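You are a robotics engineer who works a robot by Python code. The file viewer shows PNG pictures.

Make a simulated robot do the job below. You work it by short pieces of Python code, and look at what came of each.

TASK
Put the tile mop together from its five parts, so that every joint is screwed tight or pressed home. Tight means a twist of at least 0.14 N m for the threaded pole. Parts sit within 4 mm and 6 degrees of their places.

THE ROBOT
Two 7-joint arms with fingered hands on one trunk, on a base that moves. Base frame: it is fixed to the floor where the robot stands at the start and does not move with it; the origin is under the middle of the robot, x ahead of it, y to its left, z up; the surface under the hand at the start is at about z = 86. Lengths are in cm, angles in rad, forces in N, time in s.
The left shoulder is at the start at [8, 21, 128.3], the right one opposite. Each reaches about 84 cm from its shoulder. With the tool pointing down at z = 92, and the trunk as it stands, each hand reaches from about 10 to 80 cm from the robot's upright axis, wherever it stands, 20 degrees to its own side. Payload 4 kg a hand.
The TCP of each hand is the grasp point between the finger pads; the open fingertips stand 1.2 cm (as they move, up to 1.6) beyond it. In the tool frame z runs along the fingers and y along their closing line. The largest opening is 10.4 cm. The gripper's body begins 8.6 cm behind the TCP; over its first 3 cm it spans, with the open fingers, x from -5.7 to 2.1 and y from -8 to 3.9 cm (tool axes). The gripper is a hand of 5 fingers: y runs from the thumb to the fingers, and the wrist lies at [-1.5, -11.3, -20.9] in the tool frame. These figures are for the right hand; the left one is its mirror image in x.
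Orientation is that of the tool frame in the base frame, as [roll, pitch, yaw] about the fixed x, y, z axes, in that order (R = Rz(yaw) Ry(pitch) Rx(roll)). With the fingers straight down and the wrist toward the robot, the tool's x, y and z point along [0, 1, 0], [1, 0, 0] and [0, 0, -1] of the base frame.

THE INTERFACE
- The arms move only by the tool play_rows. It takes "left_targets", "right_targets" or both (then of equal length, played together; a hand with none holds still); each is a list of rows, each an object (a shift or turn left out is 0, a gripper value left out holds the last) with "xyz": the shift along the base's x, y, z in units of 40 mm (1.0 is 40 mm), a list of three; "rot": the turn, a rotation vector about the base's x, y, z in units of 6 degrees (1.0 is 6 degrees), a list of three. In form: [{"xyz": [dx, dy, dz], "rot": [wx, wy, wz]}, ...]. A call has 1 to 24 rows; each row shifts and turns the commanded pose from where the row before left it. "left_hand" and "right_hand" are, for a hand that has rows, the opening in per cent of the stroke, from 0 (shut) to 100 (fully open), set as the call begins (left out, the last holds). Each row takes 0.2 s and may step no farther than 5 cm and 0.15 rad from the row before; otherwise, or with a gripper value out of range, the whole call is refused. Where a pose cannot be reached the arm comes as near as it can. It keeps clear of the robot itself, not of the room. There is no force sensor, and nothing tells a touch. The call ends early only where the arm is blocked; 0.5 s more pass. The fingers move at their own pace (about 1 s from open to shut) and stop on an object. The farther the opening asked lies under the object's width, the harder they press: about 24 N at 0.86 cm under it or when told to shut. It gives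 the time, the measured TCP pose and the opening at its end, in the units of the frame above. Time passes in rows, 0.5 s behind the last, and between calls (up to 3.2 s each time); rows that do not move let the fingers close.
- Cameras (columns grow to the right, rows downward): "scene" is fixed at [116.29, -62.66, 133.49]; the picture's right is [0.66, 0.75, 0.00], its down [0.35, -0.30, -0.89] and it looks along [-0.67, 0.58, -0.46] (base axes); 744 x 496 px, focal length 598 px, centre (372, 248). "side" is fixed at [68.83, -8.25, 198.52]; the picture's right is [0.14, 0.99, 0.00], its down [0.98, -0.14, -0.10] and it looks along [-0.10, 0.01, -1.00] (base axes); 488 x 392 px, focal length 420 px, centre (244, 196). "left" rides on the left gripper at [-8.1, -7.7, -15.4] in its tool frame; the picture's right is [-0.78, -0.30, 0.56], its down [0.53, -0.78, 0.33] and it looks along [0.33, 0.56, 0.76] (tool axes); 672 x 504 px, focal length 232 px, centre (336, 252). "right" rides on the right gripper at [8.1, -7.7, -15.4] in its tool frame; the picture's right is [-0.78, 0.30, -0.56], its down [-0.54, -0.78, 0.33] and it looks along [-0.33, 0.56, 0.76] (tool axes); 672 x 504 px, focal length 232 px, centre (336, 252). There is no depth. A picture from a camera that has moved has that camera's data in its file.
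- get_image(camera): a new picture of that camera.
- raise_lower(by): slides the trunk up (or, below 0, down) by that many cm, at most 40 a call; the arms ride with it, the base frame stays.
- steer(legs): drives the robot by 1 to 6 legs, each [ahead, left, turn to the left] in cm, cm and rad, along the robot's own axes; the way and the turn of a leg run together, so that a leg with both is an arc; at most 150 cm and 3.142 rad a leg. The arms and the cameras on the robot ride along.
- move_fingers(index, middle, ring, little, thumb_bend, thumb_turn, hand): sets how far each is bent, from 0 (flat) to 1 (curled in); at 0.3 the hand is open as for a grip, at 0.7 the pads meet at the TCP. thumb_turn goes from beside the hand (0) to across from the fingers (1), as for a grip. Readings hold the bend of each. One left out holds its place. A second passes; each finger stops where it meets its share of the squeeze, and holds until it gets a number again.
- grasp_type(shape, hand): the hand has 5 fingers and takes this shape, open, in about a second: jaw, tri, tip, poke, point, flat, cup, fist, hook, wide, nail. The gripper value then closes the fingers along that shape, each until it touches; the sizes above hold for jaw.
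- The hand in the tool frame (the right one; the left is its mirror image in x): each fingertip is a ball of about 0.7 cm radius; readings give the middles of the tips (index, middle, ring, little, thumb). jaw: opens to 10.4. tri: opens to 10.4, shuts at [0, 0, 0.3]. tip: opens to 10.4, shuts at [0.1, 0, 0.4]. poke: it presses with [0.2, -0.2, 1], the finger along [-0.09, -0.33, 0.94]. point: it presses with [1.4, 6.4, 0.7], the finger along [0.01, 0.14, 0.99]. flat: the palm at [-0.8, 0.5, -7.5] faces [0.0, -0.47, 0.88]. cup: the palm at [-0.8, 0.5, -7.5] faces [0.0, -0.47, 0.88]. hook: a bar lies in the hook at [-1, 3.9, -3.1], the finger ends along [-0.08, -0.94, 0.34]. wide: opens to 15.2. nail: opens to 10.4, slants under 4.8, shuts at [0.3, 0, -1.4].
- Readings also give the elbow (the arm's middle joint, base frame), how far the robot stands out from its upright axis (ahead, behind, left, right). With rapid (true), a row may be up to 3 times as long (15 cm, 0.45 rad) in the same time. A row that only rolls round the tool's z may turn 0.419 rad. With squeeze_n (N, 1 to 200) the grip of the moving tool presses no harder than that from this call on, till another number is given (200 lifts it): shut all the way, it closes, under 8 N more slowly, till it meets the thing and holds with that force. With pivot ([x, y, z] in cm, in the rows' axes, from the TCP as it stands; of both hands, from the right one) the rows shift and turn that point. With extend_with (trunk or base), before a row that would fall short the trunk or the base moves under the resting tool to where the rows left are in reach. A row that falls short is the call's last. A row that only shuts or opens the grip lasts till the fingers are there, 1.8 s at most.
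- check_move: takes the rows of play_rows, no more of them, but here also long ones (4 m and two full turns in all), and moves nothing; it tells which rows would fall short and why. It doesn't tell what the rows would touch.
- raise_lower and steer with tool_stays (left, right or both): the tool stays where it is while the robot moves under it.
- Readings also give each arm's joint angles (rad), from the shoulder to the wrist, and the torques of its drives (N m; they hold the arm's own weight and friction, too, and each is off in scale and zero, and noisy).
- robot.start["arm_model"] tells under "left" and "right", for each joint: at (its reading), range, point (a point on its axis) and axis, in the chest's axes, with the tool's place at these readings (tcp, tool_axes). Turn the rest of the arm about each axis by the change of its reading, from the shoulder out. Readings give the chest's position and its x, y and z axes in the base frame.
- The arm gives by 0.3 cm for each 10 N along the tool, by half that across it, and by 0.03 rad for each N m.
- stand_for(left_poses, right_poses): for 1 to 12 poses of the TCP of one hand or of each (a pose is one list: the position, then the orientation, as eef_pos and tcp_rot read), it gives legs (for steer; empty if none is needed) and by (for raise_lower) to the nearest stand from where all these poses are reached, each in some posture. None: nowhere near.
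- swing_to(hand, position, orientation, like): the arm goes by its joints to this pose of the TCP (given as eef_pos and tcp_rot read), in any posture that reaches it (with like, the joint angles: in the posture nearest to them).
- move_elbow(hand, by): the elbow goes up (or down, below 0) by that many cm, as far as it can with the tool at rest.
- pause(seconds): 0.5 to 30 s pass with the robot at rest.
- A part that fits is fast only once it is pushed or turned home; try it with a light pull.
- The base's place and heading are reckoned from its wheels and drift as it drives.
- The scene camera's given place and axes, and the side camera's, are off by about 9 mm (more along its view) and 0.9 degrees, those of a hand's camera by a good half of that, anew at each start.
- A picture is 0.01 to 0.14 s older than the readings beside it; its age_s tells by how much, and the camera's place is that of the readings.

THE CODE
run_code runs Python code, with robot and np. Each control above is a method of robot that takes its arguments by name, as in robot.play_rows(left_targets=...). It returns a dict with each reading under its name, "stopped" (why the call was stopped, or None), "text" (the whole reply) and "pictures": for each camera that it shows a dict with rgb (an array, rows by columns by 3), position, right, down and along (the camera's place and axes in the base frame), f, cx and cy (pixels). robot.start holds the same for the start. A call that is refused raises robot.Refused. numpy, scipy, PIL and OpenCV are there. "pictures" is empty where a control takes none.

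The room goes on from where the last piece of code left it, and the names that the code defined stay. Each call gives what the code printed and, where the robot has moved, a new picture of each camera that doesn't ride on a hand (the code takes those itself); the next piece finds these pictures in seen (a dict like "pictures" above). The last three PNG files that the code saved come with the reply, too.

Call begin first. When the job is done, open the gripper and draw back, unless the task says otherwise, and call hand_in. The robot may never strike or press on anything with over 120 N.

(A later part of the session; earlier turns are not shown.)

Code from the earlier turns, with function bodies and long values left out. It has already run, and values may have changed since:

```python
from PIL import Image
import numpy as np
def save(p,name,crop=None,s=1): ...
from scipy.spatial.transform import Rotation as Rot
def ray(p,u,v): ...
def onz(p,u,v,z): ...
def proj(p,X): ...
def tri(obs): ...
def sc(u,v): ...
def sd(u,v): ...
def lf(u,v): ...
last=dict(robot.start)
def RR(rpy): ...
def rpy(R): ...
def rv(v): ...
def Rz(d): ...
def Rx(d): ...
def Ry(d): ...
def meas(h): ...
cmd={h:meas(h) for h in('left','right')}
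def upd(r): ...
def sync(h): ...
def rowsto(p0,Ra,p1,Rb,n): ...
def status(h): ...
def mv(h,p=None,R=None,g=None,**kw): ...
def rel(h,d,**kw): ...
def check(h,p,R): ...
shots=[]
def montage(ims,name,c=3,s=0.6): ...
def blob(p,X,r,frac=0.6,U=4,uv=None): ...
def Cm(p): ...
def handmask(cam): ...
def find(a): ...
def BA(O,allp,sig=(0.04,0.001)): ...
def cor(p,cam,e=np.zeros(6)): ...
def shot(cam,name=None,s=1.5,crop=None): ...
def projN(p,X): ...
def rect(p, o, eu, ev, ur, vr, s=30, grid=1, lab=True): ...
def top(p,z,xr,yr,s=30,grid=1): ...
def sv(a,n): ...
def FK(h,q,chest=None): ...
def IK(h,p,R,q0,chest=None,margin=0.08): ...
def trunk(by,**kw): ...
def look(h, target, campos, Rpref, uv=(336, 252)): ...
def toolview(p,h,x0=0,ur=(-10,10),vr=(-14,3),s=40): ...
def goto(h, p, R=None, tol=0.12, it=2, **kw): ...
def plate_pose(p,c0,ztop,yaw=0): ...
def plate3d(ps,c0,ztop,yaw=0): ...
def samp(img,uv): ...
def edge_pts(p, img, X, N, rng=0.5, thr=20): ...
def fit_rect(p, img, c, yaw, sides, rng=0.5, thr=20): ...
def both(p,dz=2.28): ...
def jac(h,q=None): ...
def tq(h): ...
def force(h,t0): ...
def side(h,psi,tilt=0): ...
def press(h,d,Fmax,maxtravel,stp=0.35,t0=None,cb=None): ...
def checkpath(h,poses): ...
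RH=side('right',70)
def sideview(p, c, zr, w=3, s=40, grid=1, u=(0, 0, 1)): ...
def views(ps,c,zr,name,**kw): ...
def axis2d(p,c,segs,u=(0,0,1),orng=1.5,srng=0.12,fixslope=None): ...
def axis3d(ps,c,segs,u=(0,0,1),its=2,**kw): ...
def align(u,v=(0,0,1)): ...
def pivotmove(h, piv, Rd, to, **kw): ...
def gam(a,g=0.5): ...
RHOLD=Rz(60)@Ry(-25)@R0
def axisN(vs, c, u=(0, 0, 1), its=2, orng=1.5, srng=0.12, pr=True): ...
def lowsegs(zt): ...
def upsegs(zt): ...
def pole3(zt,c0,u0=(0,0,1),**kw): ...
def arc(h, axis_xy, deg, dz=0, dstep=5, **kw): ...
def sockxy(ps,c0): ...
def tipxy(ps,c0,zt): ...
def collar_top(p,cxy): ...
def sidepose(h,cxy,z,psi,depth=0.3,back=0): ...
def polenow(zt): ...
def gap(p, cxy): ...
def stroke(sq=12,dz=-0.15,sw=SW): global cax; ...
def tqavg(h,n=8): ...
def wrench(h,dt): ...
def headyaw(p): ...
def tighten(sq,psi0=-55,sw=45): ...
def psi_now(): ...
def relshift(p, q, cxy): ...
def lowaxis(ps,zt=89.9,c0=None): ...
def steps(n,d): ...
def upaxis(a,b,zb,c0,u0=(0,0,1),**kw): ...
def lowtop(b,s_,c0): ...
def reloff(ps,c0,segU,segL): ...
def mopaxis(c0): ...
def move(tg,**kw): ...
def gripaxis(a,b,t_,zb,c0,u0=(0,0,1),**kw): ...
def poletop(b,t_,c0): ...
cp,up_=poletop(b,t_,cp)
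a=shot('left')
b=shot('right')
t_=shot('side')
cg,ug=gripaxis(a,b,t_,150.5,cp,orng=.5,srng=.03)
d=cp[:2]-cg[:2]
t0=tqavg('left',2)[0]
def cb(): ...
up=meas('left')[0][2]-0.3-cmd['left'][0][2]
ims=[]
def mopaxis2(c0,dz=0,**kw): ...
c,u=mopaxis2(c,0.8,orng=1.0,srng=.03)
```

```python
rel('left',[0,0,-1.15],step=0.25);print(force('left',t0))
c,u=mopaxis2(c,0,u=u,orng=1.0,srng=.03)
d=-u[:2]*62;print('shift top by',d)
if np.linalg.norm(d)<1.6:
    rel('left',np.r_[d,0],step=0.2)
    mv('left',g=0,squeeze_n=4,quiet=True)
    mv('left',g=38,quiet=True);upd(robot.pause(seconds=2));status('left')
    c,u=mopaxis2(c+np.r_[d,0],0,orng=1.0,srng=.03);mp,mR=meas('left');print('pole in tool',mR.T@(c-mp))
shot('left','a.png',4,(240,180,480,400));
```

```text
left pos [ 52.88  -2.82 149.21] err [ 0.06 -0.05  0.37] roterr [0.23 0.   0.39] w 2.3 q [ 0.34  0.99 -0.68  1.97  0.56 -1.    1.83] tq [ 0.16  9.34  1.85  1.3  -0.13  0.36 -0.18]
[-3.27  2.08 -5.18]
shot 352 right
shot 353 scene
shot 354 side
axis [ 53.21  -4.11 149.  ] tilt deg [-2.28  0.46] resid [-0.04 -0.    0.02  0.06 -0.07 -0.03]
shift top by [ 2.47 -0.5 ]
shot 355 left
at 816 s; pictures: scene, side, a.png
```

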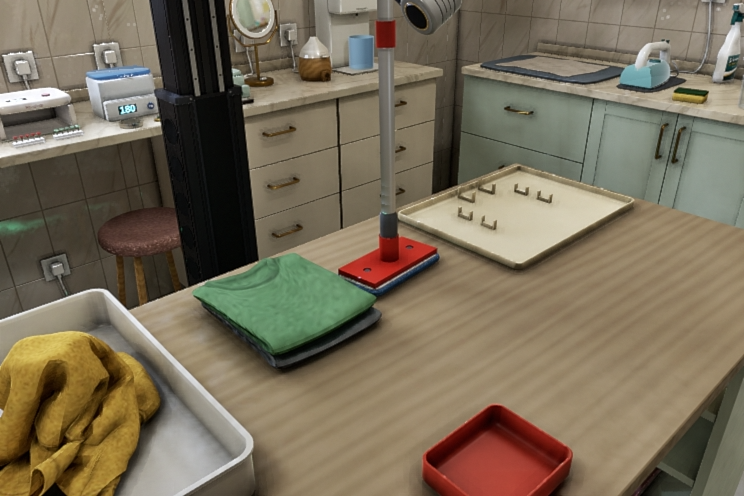

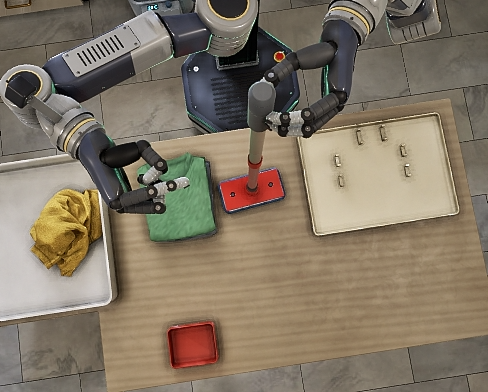

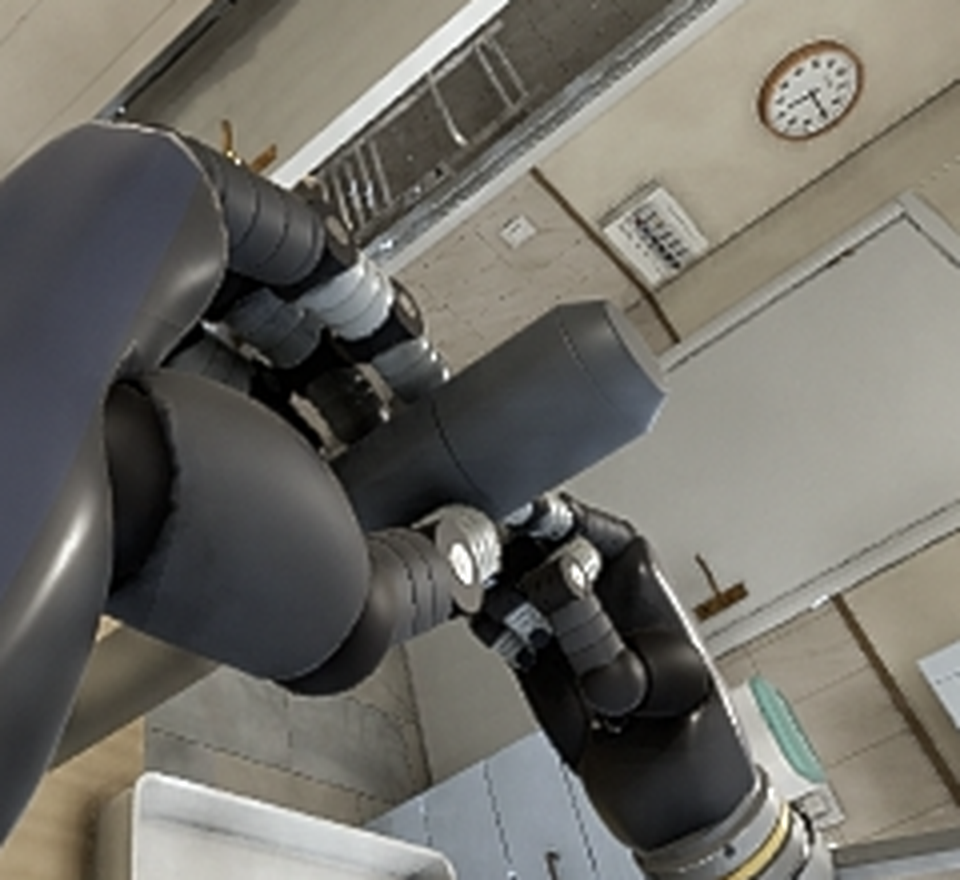

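```python
for k in range(3):
    rel('left',np.r_[d*0.9,-0.12 if k==0 else 0],step=0.2);print(force('left',t0));upd(robot.pause(seconds=1))
    c,u=mopaxis2(c+np.r_[d*0.9,0],0,u=np.r_[u[:2]*0.1,1],orng=1.0,srng=.03)
    d=-u[:2]*62;print('shift top by',d)
    if np.linalg.norm(d)<0.35 or np.linalg.norm(d)>2: break
mp,mR=meas('left');print('pole in tool',mR.T@(c-mp),last['left_grip_width'])
```

```text
left pos [ 55.09  -3.41 149.06] err [ 0.05 -0.19  0.34] roterr [0.34 0.06 0.45] w 2.29 q [ 0.31  1.   -0.67  1.89  0.58 -0.95  1.8 ] tq [ 0.   10.62  2.48  1.9  -0.13  0.64 -0.14]
[-4.42  2.5  -3.83]
shot 356 right
shot 357 scene
shot 358 side
axis [ 55.35  -4.53 149.  ] tilt deg [-0.24  0.05] resid [-0.04  0.    0.04  0.05 -0.09 -0.01]
shift top by [ 0.26 -0.06]
pole in tool [ 0.04 -0.04  1.15] 2.29
at 820 s; pictures: scene, side
```

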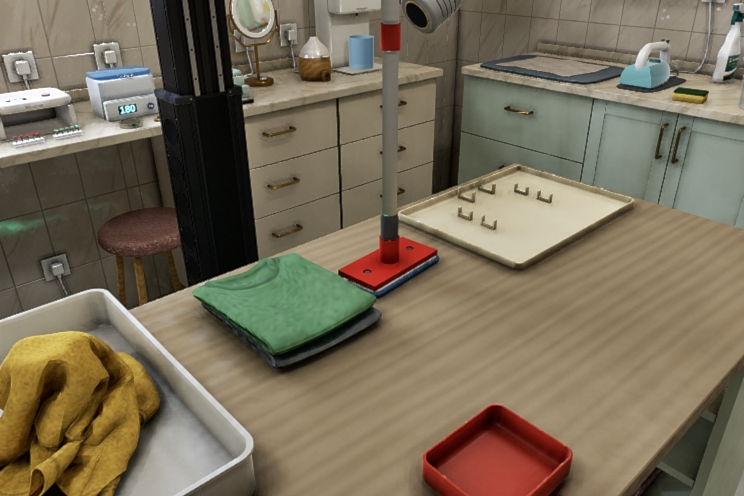

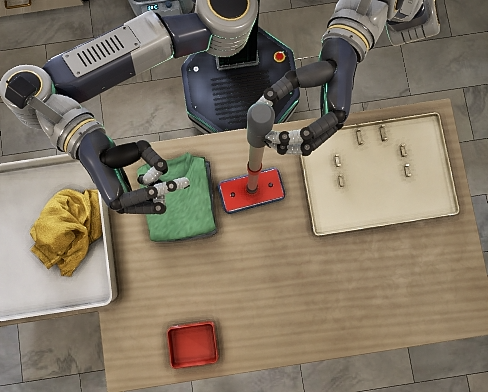

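```python
rel('left',[0.2,-0.05,0],quiet=True)
mv('left',g=45,quiet=True);upd(robot.pause(seconds=3));status('left')
c,u=mopaxis2(c,0,orng=1.0,srng=.03);mp,mR=meas('left');print('pole in tool',mR.T@(c-mp))
shot('left','a.png',4,(240,180,480,400));
```

```text
left pos [ 55.4   -3.4  148.77] err [ 0.16 -0.13  0.05] roterr [0.49 0.41 0.4 ] w 4.61 q [ 0.31  1.   -0.67  1.88  0.58 -0.94  1.79] tq [ 0.09 11.46  3.23  2.81 -0.31  1.29 -0.1 ]
shot 359 right
shot 360 scene
shot 361 side
axis [ 55.53  -4.61 149.  ] tilt deg [-0.1   0.02] resid [-0.02  0.    0.01  0.02 -0.03 -0.  ]
pole in tool [-0.26 -0.18  1.2 ]
shot 362 left
at 825 s; pictures: scene, side, a.png
```

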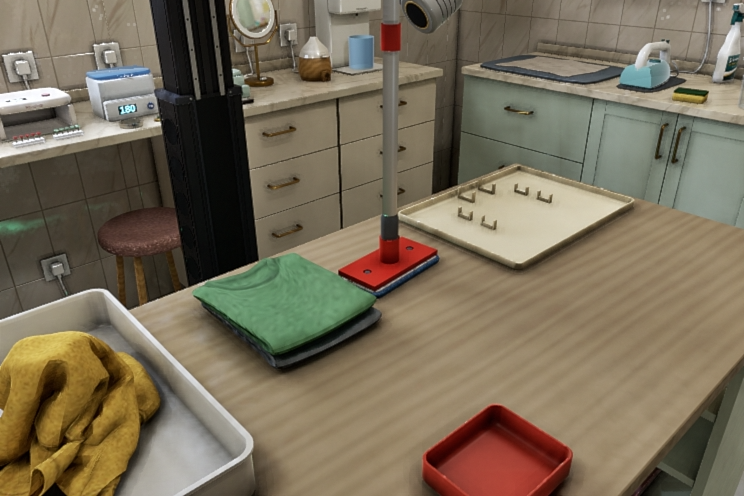

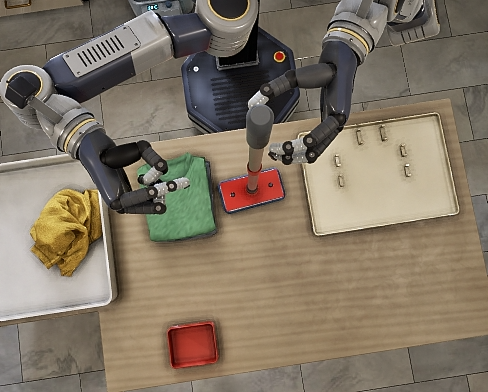

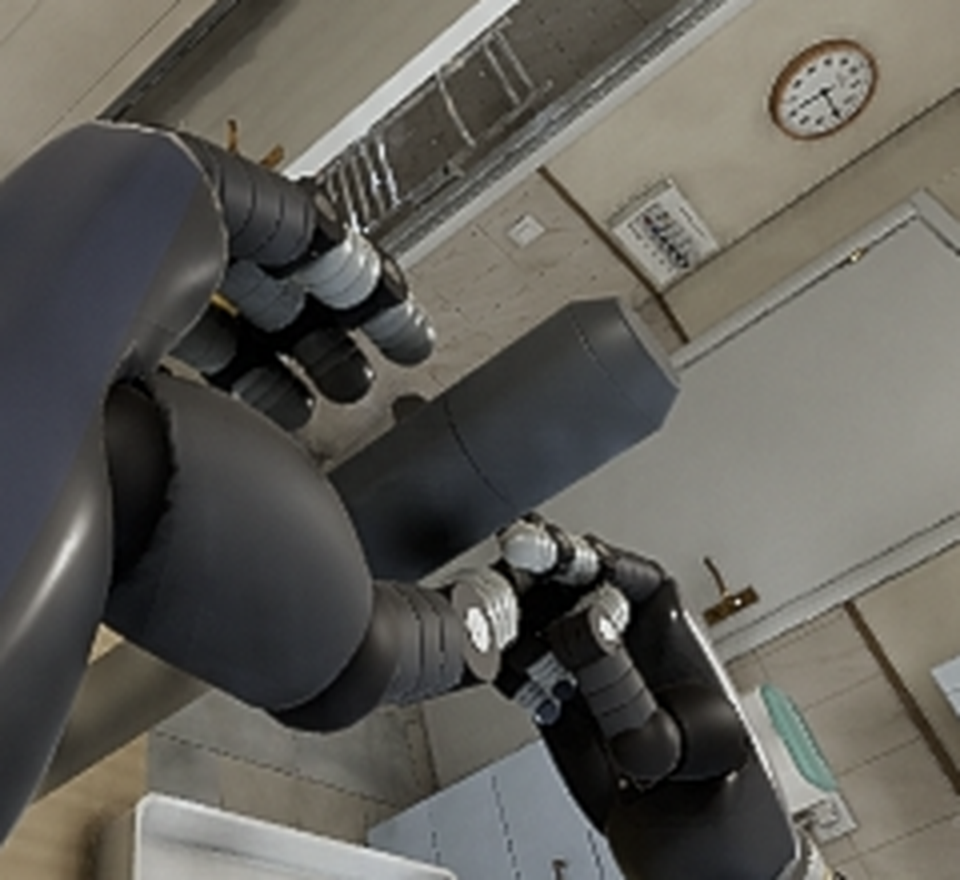

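```python
cm=c.copy()
rel('left',-10*cmd['left'][1][:,2],step=1.5,quiet=True)
mv('left',[54,18,146],None,quiet=True)
goto('right',[61,-20,140],side('right',80),it=0)
goto('right',[61,-21,120],side('right',75),it=0)
trunk(-12,tool_stays='both')
def sideP(psi,pitch=25): return Rz(psi)@Ry(pitch)@side('left',0)
print(checkpath('left',[([56,16,120],side('left',-85)),([54,8,100],sideP(-85)),([55.5,-4.4,94],sideP(-80)),([55.5,-4.4,94],sideP(-110))])[:300])
print(checkpath('right',[([59,-20,104],RH),([57,-15,97],RHOLD),([56.2,-11.2,88],RHOLD)])[:200])
goto('right',[59,-20,104],RH,it=0);b0=shot('right')
goto('right',[57,-15,97],RHOLD,it=0);b1=shot('right')
goto('right',[56.3,-12,91.5],RHOLD,it=1,step=1.5);b2=shot('right','a.png',4,(200,130,440,360));print(last['right_elbow'])
for q in(b0,b1,b2): print(plate_pose(q,cm[:2],88.1,6))
```

```text
right at [ 61.08 -19.95 140.2 ] miss [0.08 0.05 0.2 ] [ 0.2  -0.33  0.02] w 0.01 q [-0.29  1.4   1.45  1.47  0.22 -1.91  0.11]
right at [ 61.08 -21.23 120.19] miss [ 0.08 -0.23  0.19] [ 0.32 -0.22 -0.14] w 0.01 q [-0.28  1.07  1.73  1.28  0.41 -1.76 -0.28]
left pos [ 54.22  17.98 146.16] err [ 0.22 -0.02  0.16] roterr [0.41 0.36 0.39] w 4.61 q [ 0.8   1.25 -0.43  1.71  1.39 -1.11  1.4 ] tq [-0.15 11.84  3.23  1.51  0.1   1.37 -0.11]
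right pos [ 61.31 -21.09 120.26] err [-0.37 -0.42  0.37] roterr [ 0.31 -0.15  0.28] w 0.01 q [-0.32  1.27  1.59  1.49  0.3  -1.84 -0.04] tq [ 0.42 18.72 -5.4   2.06  1.16 -0.03 -0.07]
[0.31, 0.05, 128.35] [26.66, 41.92, 116.98] [34.36, -10.32, 119.59]
every row is in reach
left fingertips at the last pose, as now bent (base frame): [[58.3, -6.1, 94.6], [58.6, -5.3, 92.9], [59.0, -4.5, 91.7], [59.8, -2.9, 90.8], [52.6, -3.7, 94.0]]
every row is in reach
right fingertips at the last pose, as now bent (base frame): [[55.5, -11.5, 88.0], [55.3, -14.2, 92.3], [56.4, -15.5, 92.9], [57.2, -16.5, 93.5], [54.1, -13.2, 91.8]]
right at [ 59.23 -20.06 104.04] miss [ 0.23 -0.06  0.04] [ 0.21 -0.06 -0.24] w 0.01 q [-0.39  0.99  1.86  1.34  0.49 -1.71 -0.37]
shot 363 right
right at [ 56.97 -15.24  97.16] miss [-0.03 -0.24  0.16] [-0.08  0.18 -0.06] w 0.01 q [-0.34  0.79  1.1   1.3   0.41 -1.79 -1.55]
shot 364 right
right at [ 56.4  -11.99  91.66] miss [0.1  0.01 0.16] [ 0.33  0.08 -0.06] w 0.01 q [-0.45  0.69  1.17  1.24  0.46 -1.64 -1.62]
shot 365 right
[24.07, -11.19, 104.62]
{'h1': array([56.14, -9.6 , 88.1 ]), 'h2': array([54.92,  0.8 , 88.1 ]), 's': array([56.51, -2.37, 91.97])}
{'h1': array([56.1 , -9.63, 88.1 ]), 'h2': array([55.02,  0.67, 88.1 ])}
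{'h1': array([55.9 , -9.68, 88.1 ]), 'h2': array([54.84,  0.59, 88.1 ])}
at 842 s; pictures: scene, side, a.png
```

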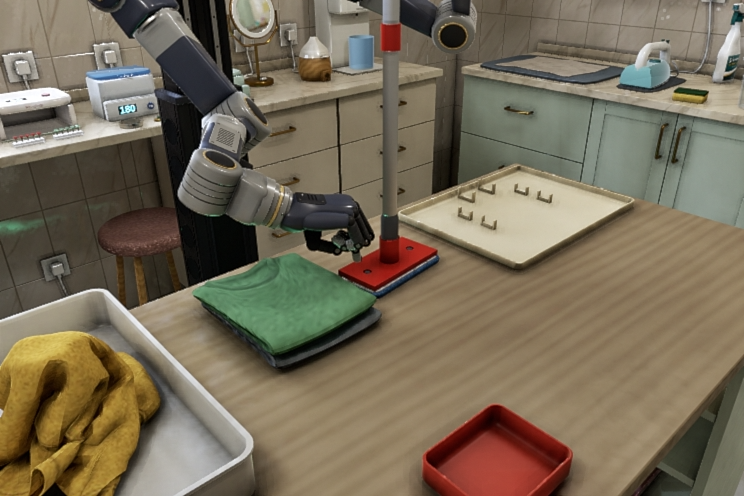

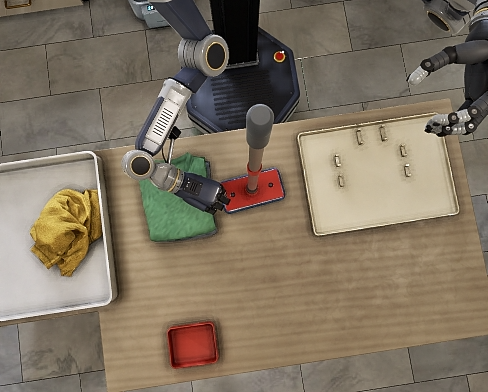

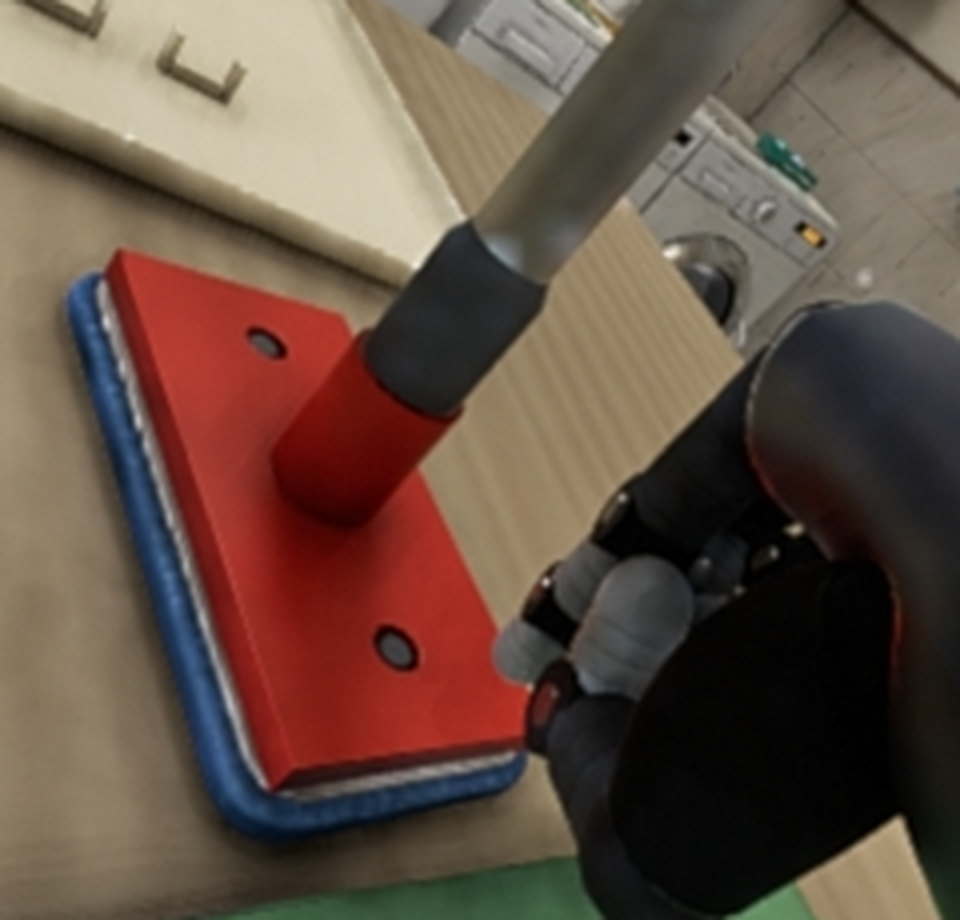

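```python
goto('right',[56.2,-11.15,89.7],RHOLD,it=0,step=0.6);tR0=tqavg('right',2)[0]
trR=press('right',[0,0,-1],20,2.8,0.4,t0=tR0);print(last['right_fingertips'][0])
upd(robot.grasp_type(shape='tri',hand='left'))
goto('left',[56,16,120],side('left',-85),it=0,g=50)
goto('left',[54,8,100],sideP(-85),it=1);print(last['left_elbow'])
def collarxy(c0):
    ps=[shot('right'),shot('scene')]
    sk=[axis2d(p,np.r_[c0[:2],94],[(88.8,91.3,1.6),(92.5,95.2,1.37),(96.5,102,1.1)],orng=.7,fixslope=0) for p in ps]
    return np.array(c0[:2])+np.linalg.solve([x[0][:2] for x in sk],[x[1] for x in sk]),ps
cax,ps=collarxy(cm);print(cax)
a=shot('left','a.png')
print('left cam offset',axis2d(a,np.r_[cax,94],[(88.8,91.3,1.6),(92.5,95.2,1.37),(96.5,110,1.1)],orng=.7,fixslope=0))
```

```text
right at [ 56.47 -11.09  89.77] miss [0.27 0.06 0.07] [ 0.33  0.08 -0.06] w 0.01 q [-0.46  0.67  1.17  1.2   0.48 -1.59 -1.65]
  0.40 [ 56.39 -11.07  89.44] F [ 0.66  0.71 -0.89] 0.01
  0.80 [ 56.53 -11.29  88.98] F [-0.33  0.2  -0.64] 0.01
  1.20 [ 56.29 -11.31  88.83] F [ 0.77  0.77 -4.63] 0.01
  1.60 [ 56.31 -11.31  88.8 ] F [  2.31   3.17 -13.16] 0.01
  2.00 [ 56.31 -11.33  88.78] F [  4.18   3.6  -20.22] 0.01
[0.17, 0.06, 0.28]
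left at [ 56.39  15.86 119.97] miss [ 0.39 -0.14 -0.03] [0.2  0.09 0.08] w 5.15 q [ 0.78  0.59 -0.54  1.58  1.59 -1.07  0.59]
left at [ 54.11   8.13 100.17] miss [0.11 0.13 0.17] [0.12 0.25 0.3 ] w 5.15 q [ 0.78  0.29 -0.77  1.58  1.15 -0.95  0.3 ]
[12.46, 27.21, 99.57]
shot 366 right
shot 367 scene
[55.49 -4.38]
shot 368 left
left cam offset (array([-0.91, -0.41,  0.  ]), np.float64(-0.15999999999999945), 0)
at 855 s; pictures: scene, side, a.png
```

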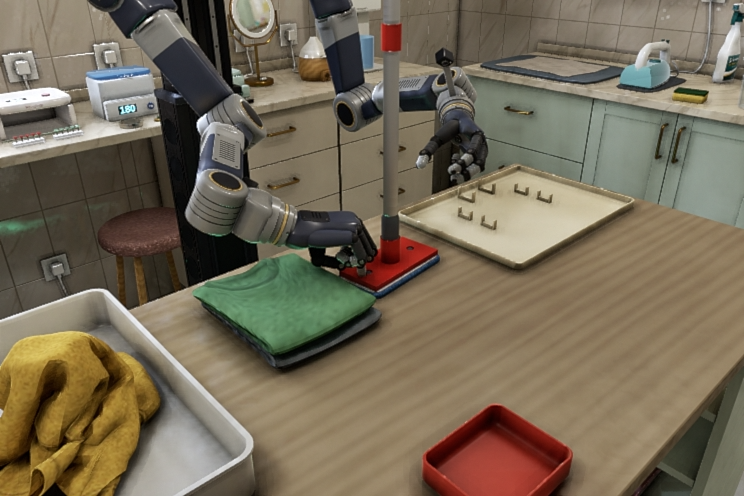

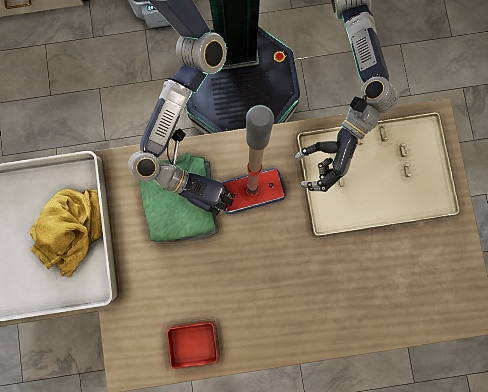

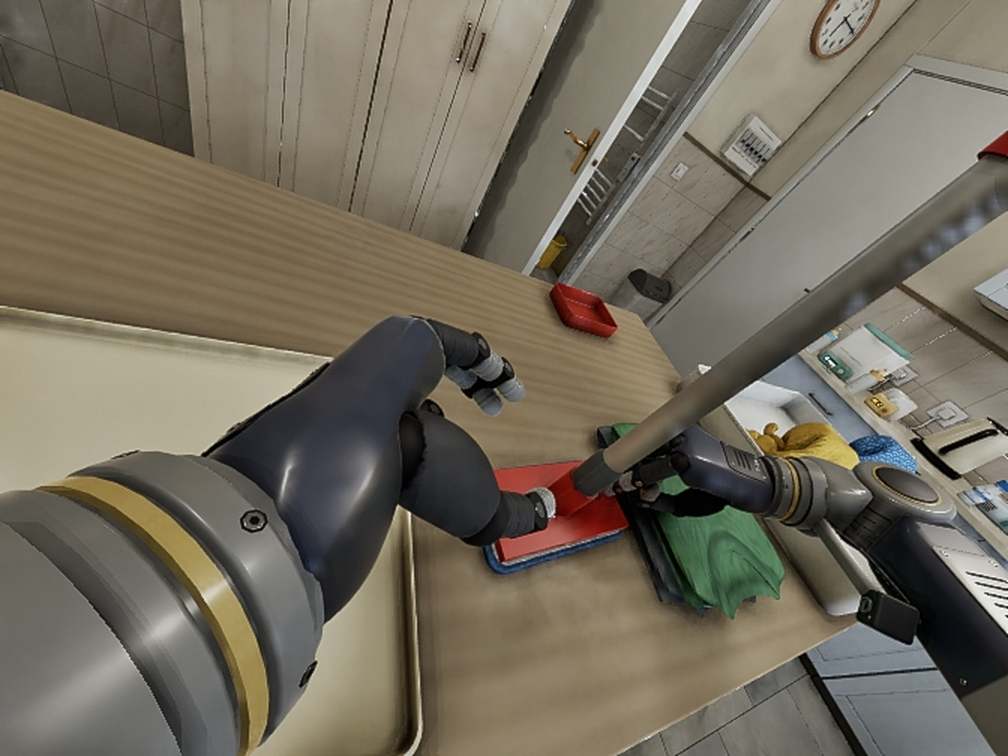

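```python
cax=np.array([55.57,-4.36]);PS=-78
dv=np.array([np.cos(np.radians(PS)),np.sin(np.radians(PS)),0])
goto('left',np.r_[cax,96]-5*dv,sideP(PS),it=0,step=1.5)
goto('left',np.r_[cax,94.1]-0.22*dv,sideP(PS),it=1,step=0.8)
a=shot('left','a.png',4,(240,180,480,400));b=shot('right','b.png',4,(200,130,440,360))
print(last['left_elbow'],force('right',tR0));oC=cmd['left'][0]-meas('left')[0]
print('left cam offset',axis2d(a,np.r_[cax,97],[(96.8,106,1.1)],orng=.7,fixslope=0))
```

```text
left at [54.66  0.54 96.08] miss [0.13 0.01 0.08] [ 0.14  0.04 -0.16] w 5.15 q [ 0.59  0.19 -0.83  1.54  0.89 -0.61  0.49]
left at [55.59 -4.13 94.04] miss [ 0.07  0.01 -0.06] [ 0.28 -0.08 -0.01] w 5.15 q [ 0.41  0.25 -0.84  1.42  0.78 -0.45  0.66]
shot 369 left
shot 370 right
[13.07, 25.08, 99.11] [  0.1    1.14 -18.65]
left cam offset (array([-0.69, -0.72,  0.  ]), np.float64(-0.009999999999999343), 0)
at 859 s; pictures: scene, side, a.png, b.png
```

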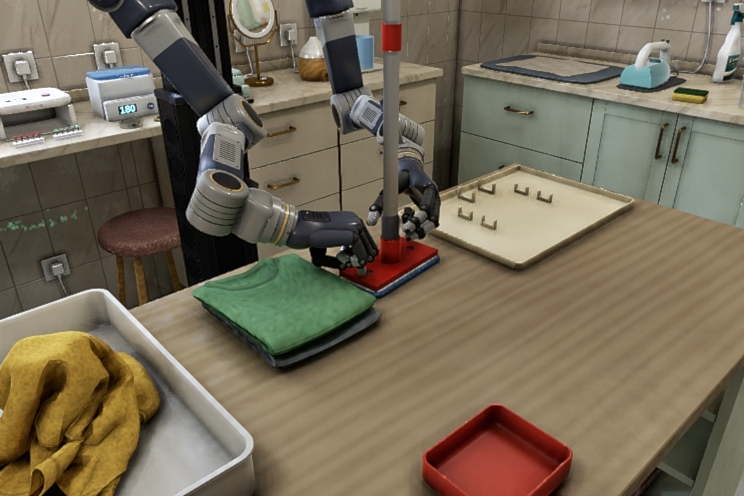

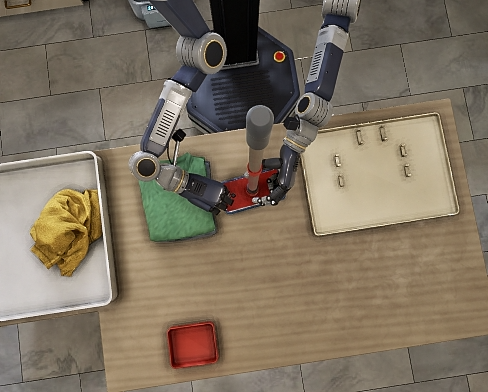

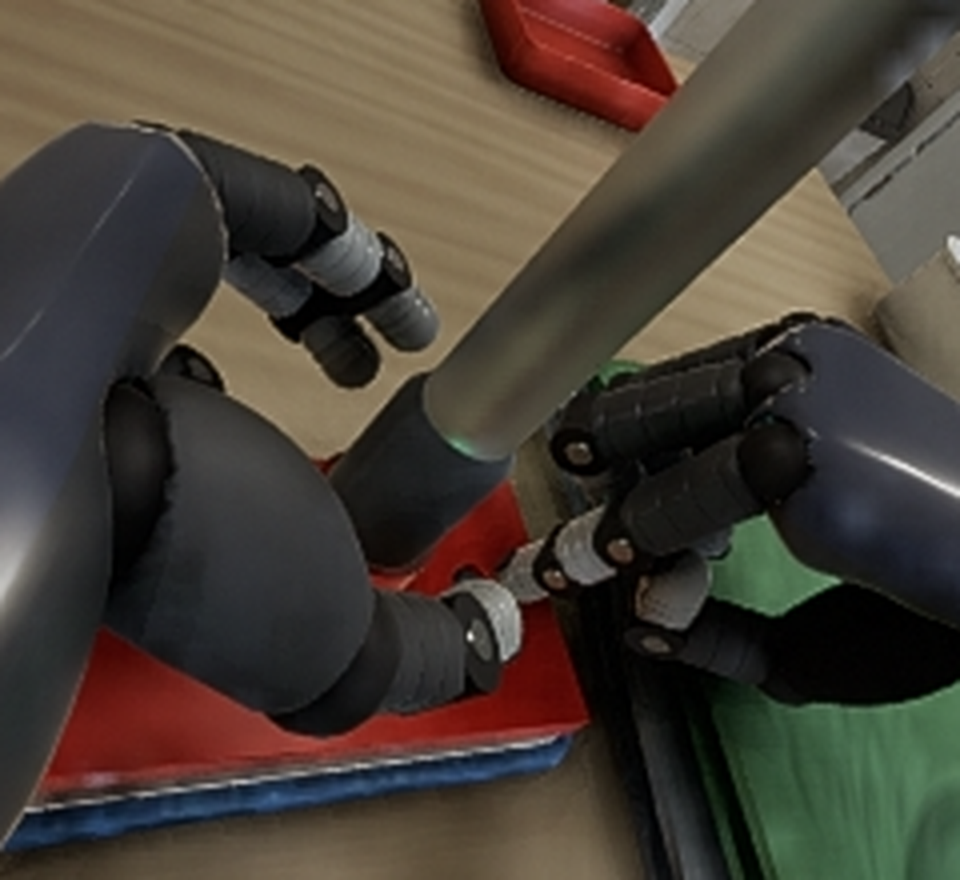

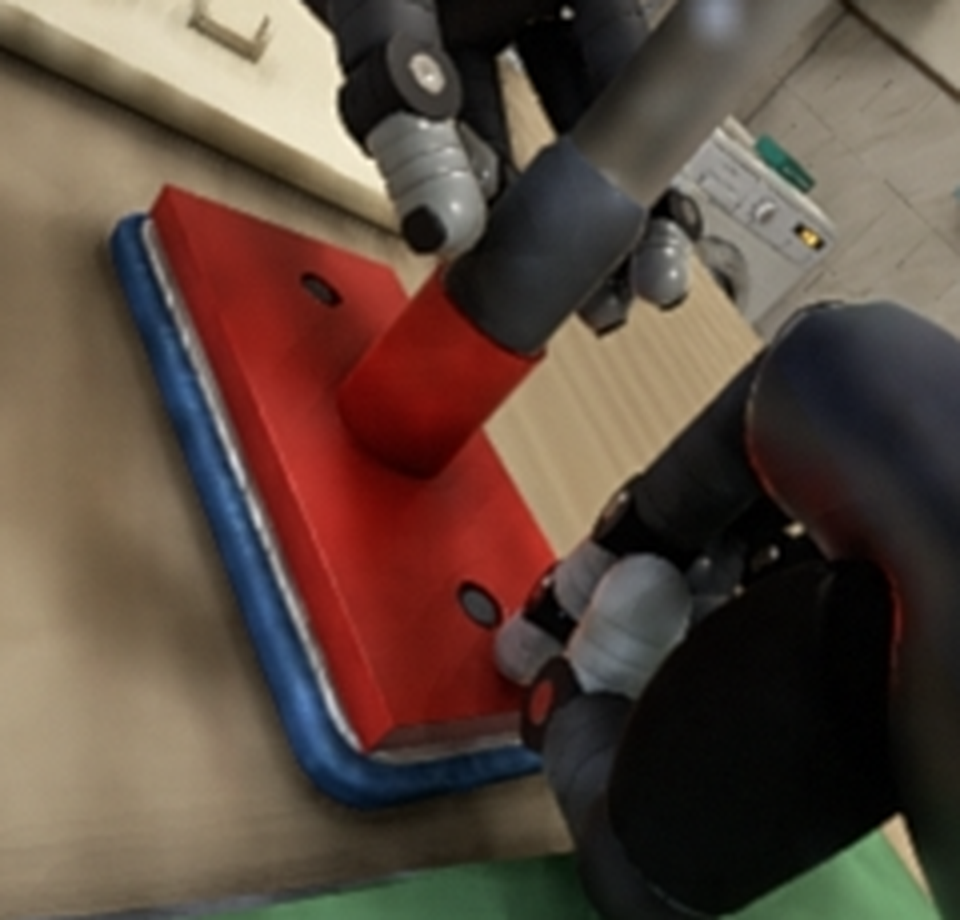

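```python
r0=b;ims=[]
mv('left',g=0,squeeze_n=5,quiet=True);mv('left',g=0,squeeze_n=24,quiet=True);upd(robot.pause(seconds=0.5))
w0=last['left_grip_width'];print(w0,np.array(last['left_fingertips'])[[0,1,4]].ravel(),tq('left'))
ims.append(shot('right')['rgb'][130:360,200:440])
for i in range(5):
    arc('left',cax,-6,dstep=2,dz=-0.02,o=oC);print(last['left_grip_width'],np.array(last['left_fingertips'])[[0,1,4]].ravel(),tq('left'),'R',force('right',tR0))
    p=shot('right');ims.append(p['rgb'][130:360,200:440]);print(plate_pose(p,cax,88.1,6))
    if last['left_grip_width']<w0-0.45: break
a,sa=tqavg('left',5)
mv('left',g=48,quiet=True);upd(robot.pause(seconds=1))
b_,sb=tqavg('left',5);print(a,b_,'wrench',wrench('left',a-b_)[0]);r2=shot('right');print(relshift(r2,r0,cax))
montage(ims,'a.png',3,2)
```

```text
1.85 [-0.82  1.58  0.52  0.9   1.76  0.39 -0.04 -1.93  0.33] [-0.57  6.82  0.47  7.06  0.39  0.68 -0.04]
shot 371 right
1.78 [-0.83  1.57  0.45  0.91  1.62  0.37 -0.1  -2.03  0.33] [-0.85  6.77  0.62  7.54  0.54  0.32 -0.03] R [  3.61   3.47 -17.56]
shot 372 right
{'h1': array([56.17, -9.47, 88.1 ]), 'h2': array([55.03,  0.82, 88.1 ])}
1.74 [-0.81  1.38  0.42  1.03  1.47  0.27 -0.1  -2.03  0.33] [-0.71  7.87  1.12  7.29  0.73 -0.29 -0.01] R [  4.18   3.44 -17.84]
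shot 373 right
{'h1': array([56.19, -9.46, 88.1 ]), 'h2': array([55.03,  0.78, 88.1 ])}
1.66 [-0.81  1.38  0.42  0.89  1.62  0.33 -0.14 -1.83  0.3 ] [ 0.34  9.44  2.58  6.47  0.64 -0.03 -0.16] R [  3.92   3.04 -18.02]
shot 374 right
{'h1': array([56.22, -9.39, 88.1 ]), 'h2': array([55.04,  0.85, 88.1 ])}
1.65 [-0.96  1.28  0.4   0.86  1.77  0.41  0.02 -1.69  0.18] [ 3.48 10.47  3.9   4.95 -0.04  0.6  -0.21] R [  3.46   1.76 -17.22]
shot 375 right
{'h1': array([56.25, -9.41, 88.1 ]), 'h2': array([55.03,  0.87, 88.1 ])}
1.64 [-0.88  1.17  0.28  0.86  1.59  0.43  0.02 -1.69  0.18] [ 4.38 11.73  3.92  3.74 -0.09  0.72 -0.34] R [  2.56   1.22 -17.34]
shot 376 right
{'h1': array([56.31, -9.3 , 88.1 ]), 'h2': array([55.09,  1.08, 88.1 ])}
[ 3.44 12.16  4.02  4.43  0.2   0.76 -0.2 ] [-0.09 11.25  2.6   6.31  0.92  0.21 -0.05] wrench [ 2.37  6.73 -1.76 -0.08  0.03 -0.28]
shot 377 right
[-0.69 -0.09  0.31]
at 875 s; pictures: scene, side, a.png
```

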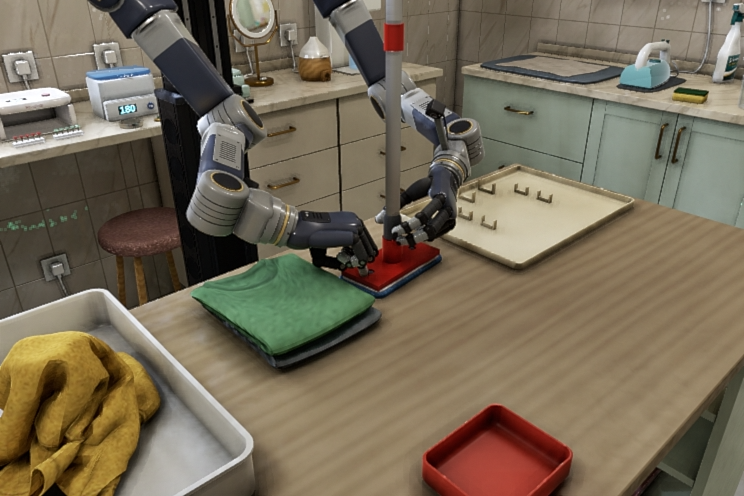

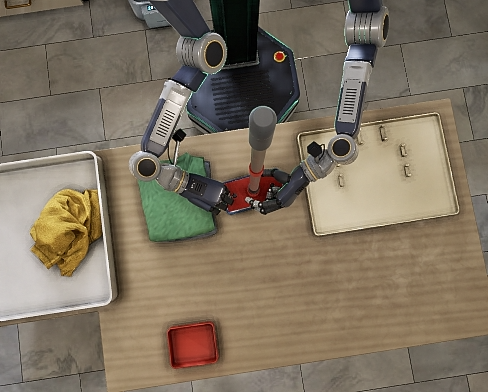

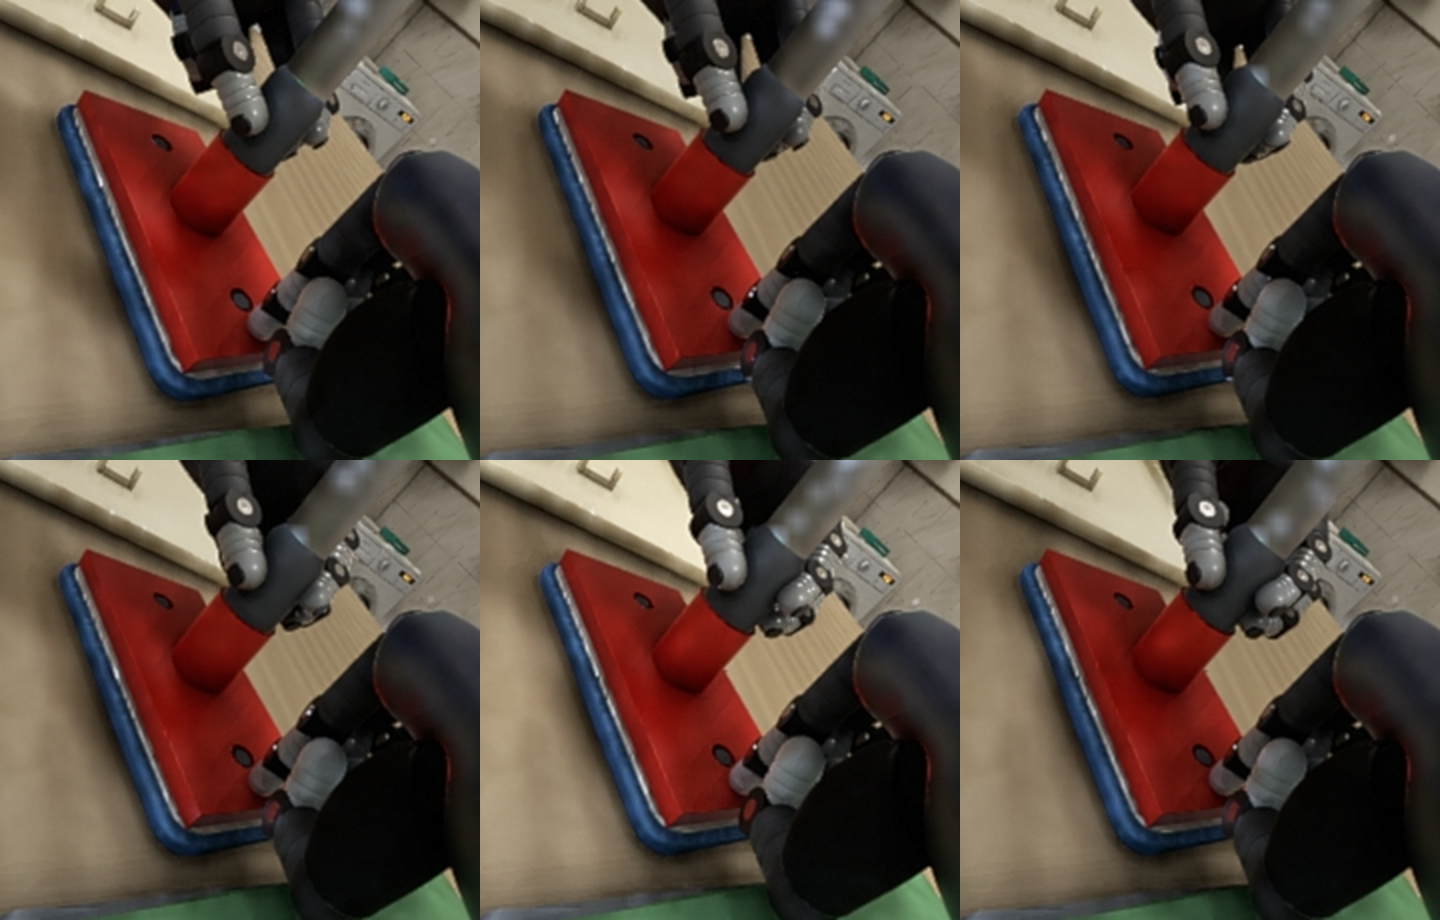

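```python
zl=cmd['left'][1][:,2]
rel('left',-7*zl,step=1,quiet=True)
mv('left',cmd['left'][0]+[-3,12,10],None,quiet=True)
rel('right',[0,0,3.2],step=0.3,quiet=True)
mv('right',cmd['right'][0]+[-1,-6,4],None,step=1.5,quiet=True)
upd(robot.pause(seconds=2))
b=shot('right','c.png');a=shot('left');s_=shot('scene')
cax,_=collarxy(cax);print(cax)
views([b,a,s_],np.r_[cax,100],(83,101),'a.png',w=9,s=30,grid=0)
status('left');status('right')
```

```text
shot 378 right
shot 379 left
shot 380 scene
shot 381 right
shot 382 scene
[55.74 -4.13]
right axes [array([ 0.83, -0.56,  0.  ]), array([-0.99, -0.16,  0.  ]), array([ 0.7 ,  0.72, -0.  ])]
left pos [ 54.86  13.57 106.73] err [ 0.44 -0.4  -0.02] roterr [0.23 0.24 0.57] w 4.97 q [ 0.8   0.77 -0.81  1.24  1.69 -1.31  0.07] tq [-0.16 11.7   3.28  5.52  1.13  0.44 -0.04]
right pos [ 55.41 -17.32  95.03] err [-0.53 -0.66  0.39] roterr [0.01 0.25 0.11] w 0.01 q [-0.31  0.73  1.12  1.3   0.45 -1.81 -1.61] tq [ 0.12 16.86 -3.    5.38  0.97 -0.02  0.1 ]
at 885 s; pictures: scene, side, c.png, a.png
```

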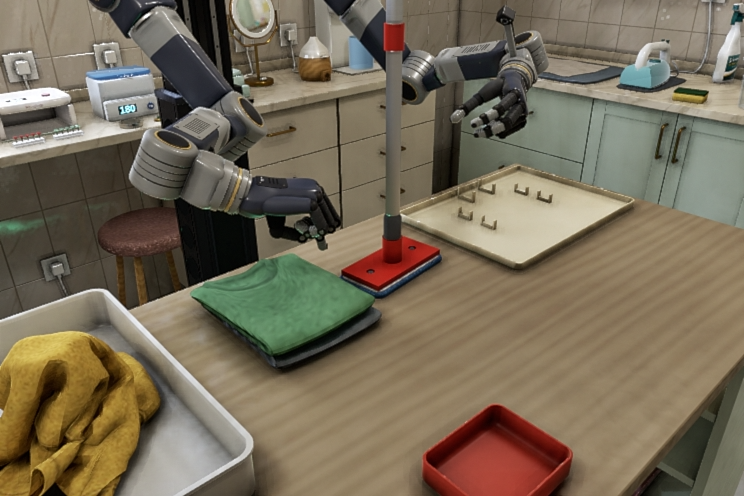

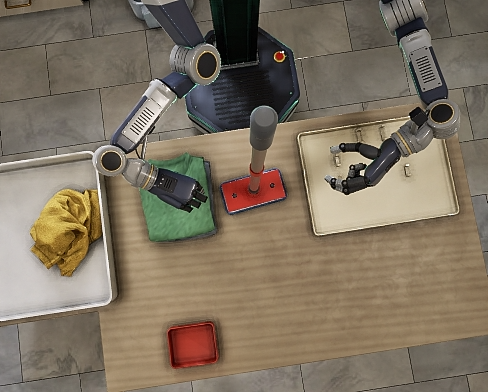

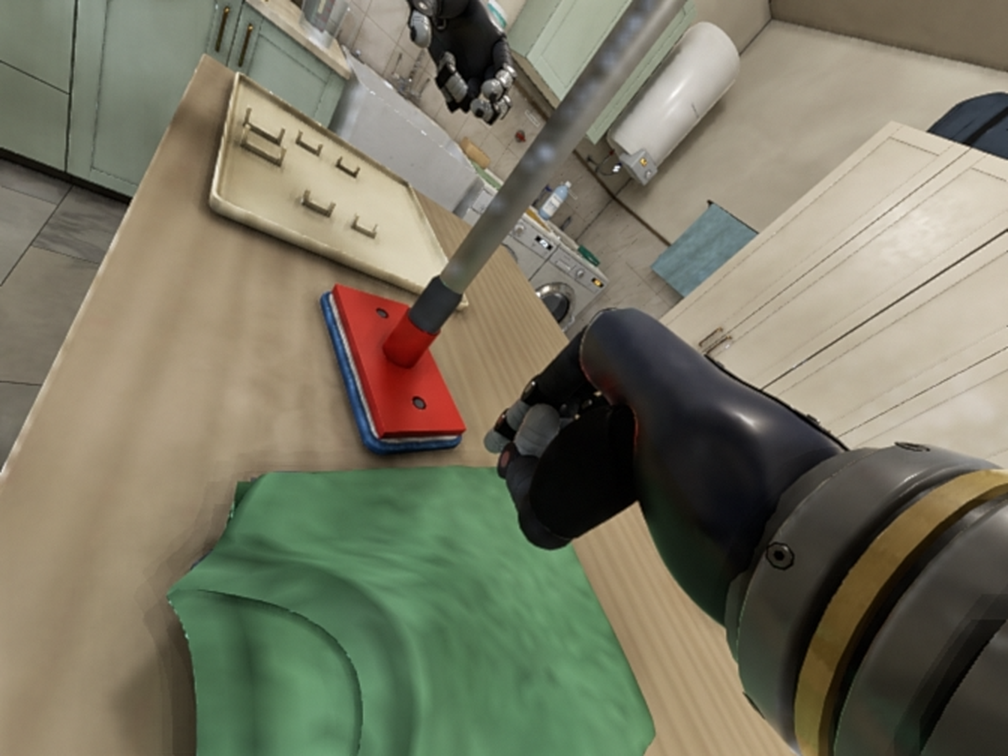

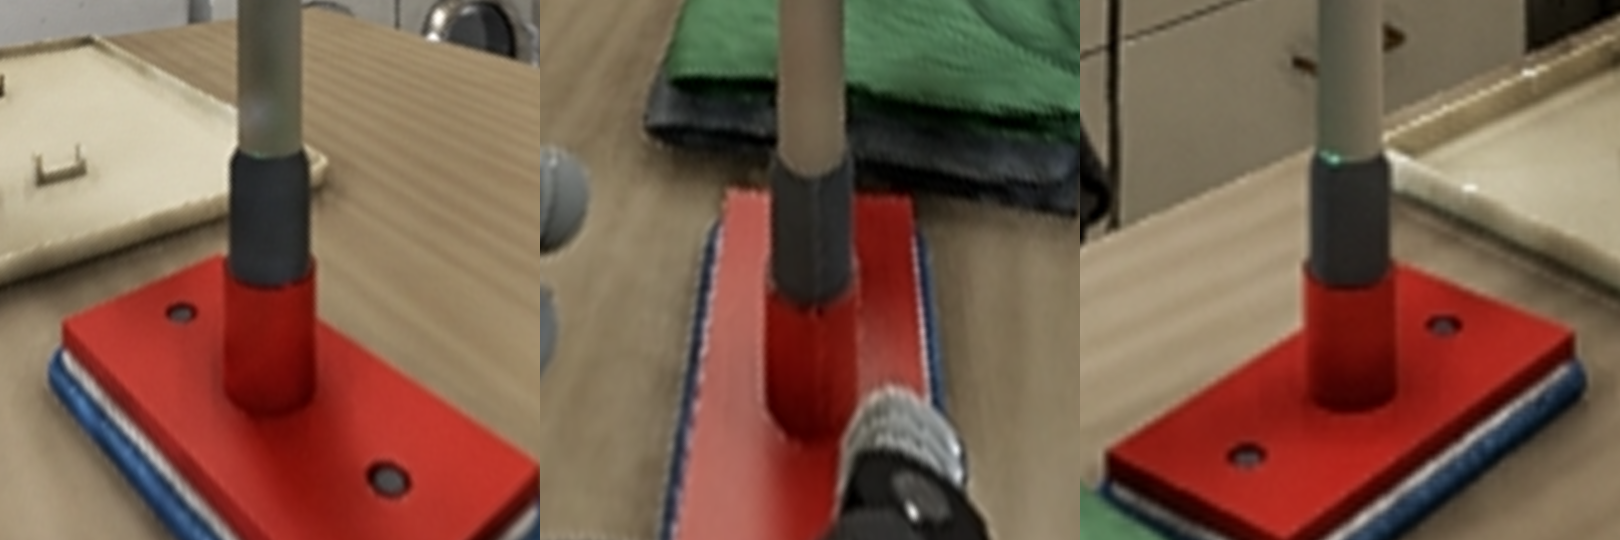

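```python
mv('right',cmd['right'][0]+[0,-10,14],None,quiet=True)
goto('right',[58,-32,122],side('right',80),it=0)
upd(robot.grasp_type(shape='jaw',hand='right'))
goto('left',[56,30,122],side('left',-88),it=0)
upd(robot.grasp_type(shape='jaw',hand='left'))
move({'left':(None,None),'right':(None,None)},grip={'left':100,'right':100},quiet=True)
upd(robot.pause(seconds=3))
a=shot('left');b=shot('right');s_=shot('scene');t_=shot('side')
views([a,b],np.r_[cax,120],(84,158),'a.png',w=7,s=17,grid=2)
sv(np.hstack([np.array(Image.fromarray(x['rgb'][140:300,100:260]).resize((640,640),Image.LANCZOS)) for x in(shots[3],t_)]),'b.png')
print(last['left_grip_width'],last['right_grip_width'],last['left_elbow'],last['right_elbow'])
```

```text
right at [ 58.1  -32.08 121.93] miss [ 0.1  -0.08 -0.07] [ 0.79 -0.44  0.02] w 0.01 q [ 0.39  0.84  0.55  1.24  1.2  -1.69  0.41]
left at [ 56.1   30.02 121.87] miss [ 0.1   0.02 -0.13] [ 0.09 -0.05 -0.12] w 4.97 q [ 1.    0.87 -0.57  1.21  1.94 -1.34  0.39]
shot 383 left
shot 384 right
shot 385 scene
shot 386 side
right axes [array([-0.99, -0.16,  0.  ]), array([ 0.98, -0.19,  0.  ])]
9.77 10.16 [18.88, 40.23, 107.63] [27.98, -28.11, 107.1]
at 900 s; pictures: scene, side, a.png, b.png
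```

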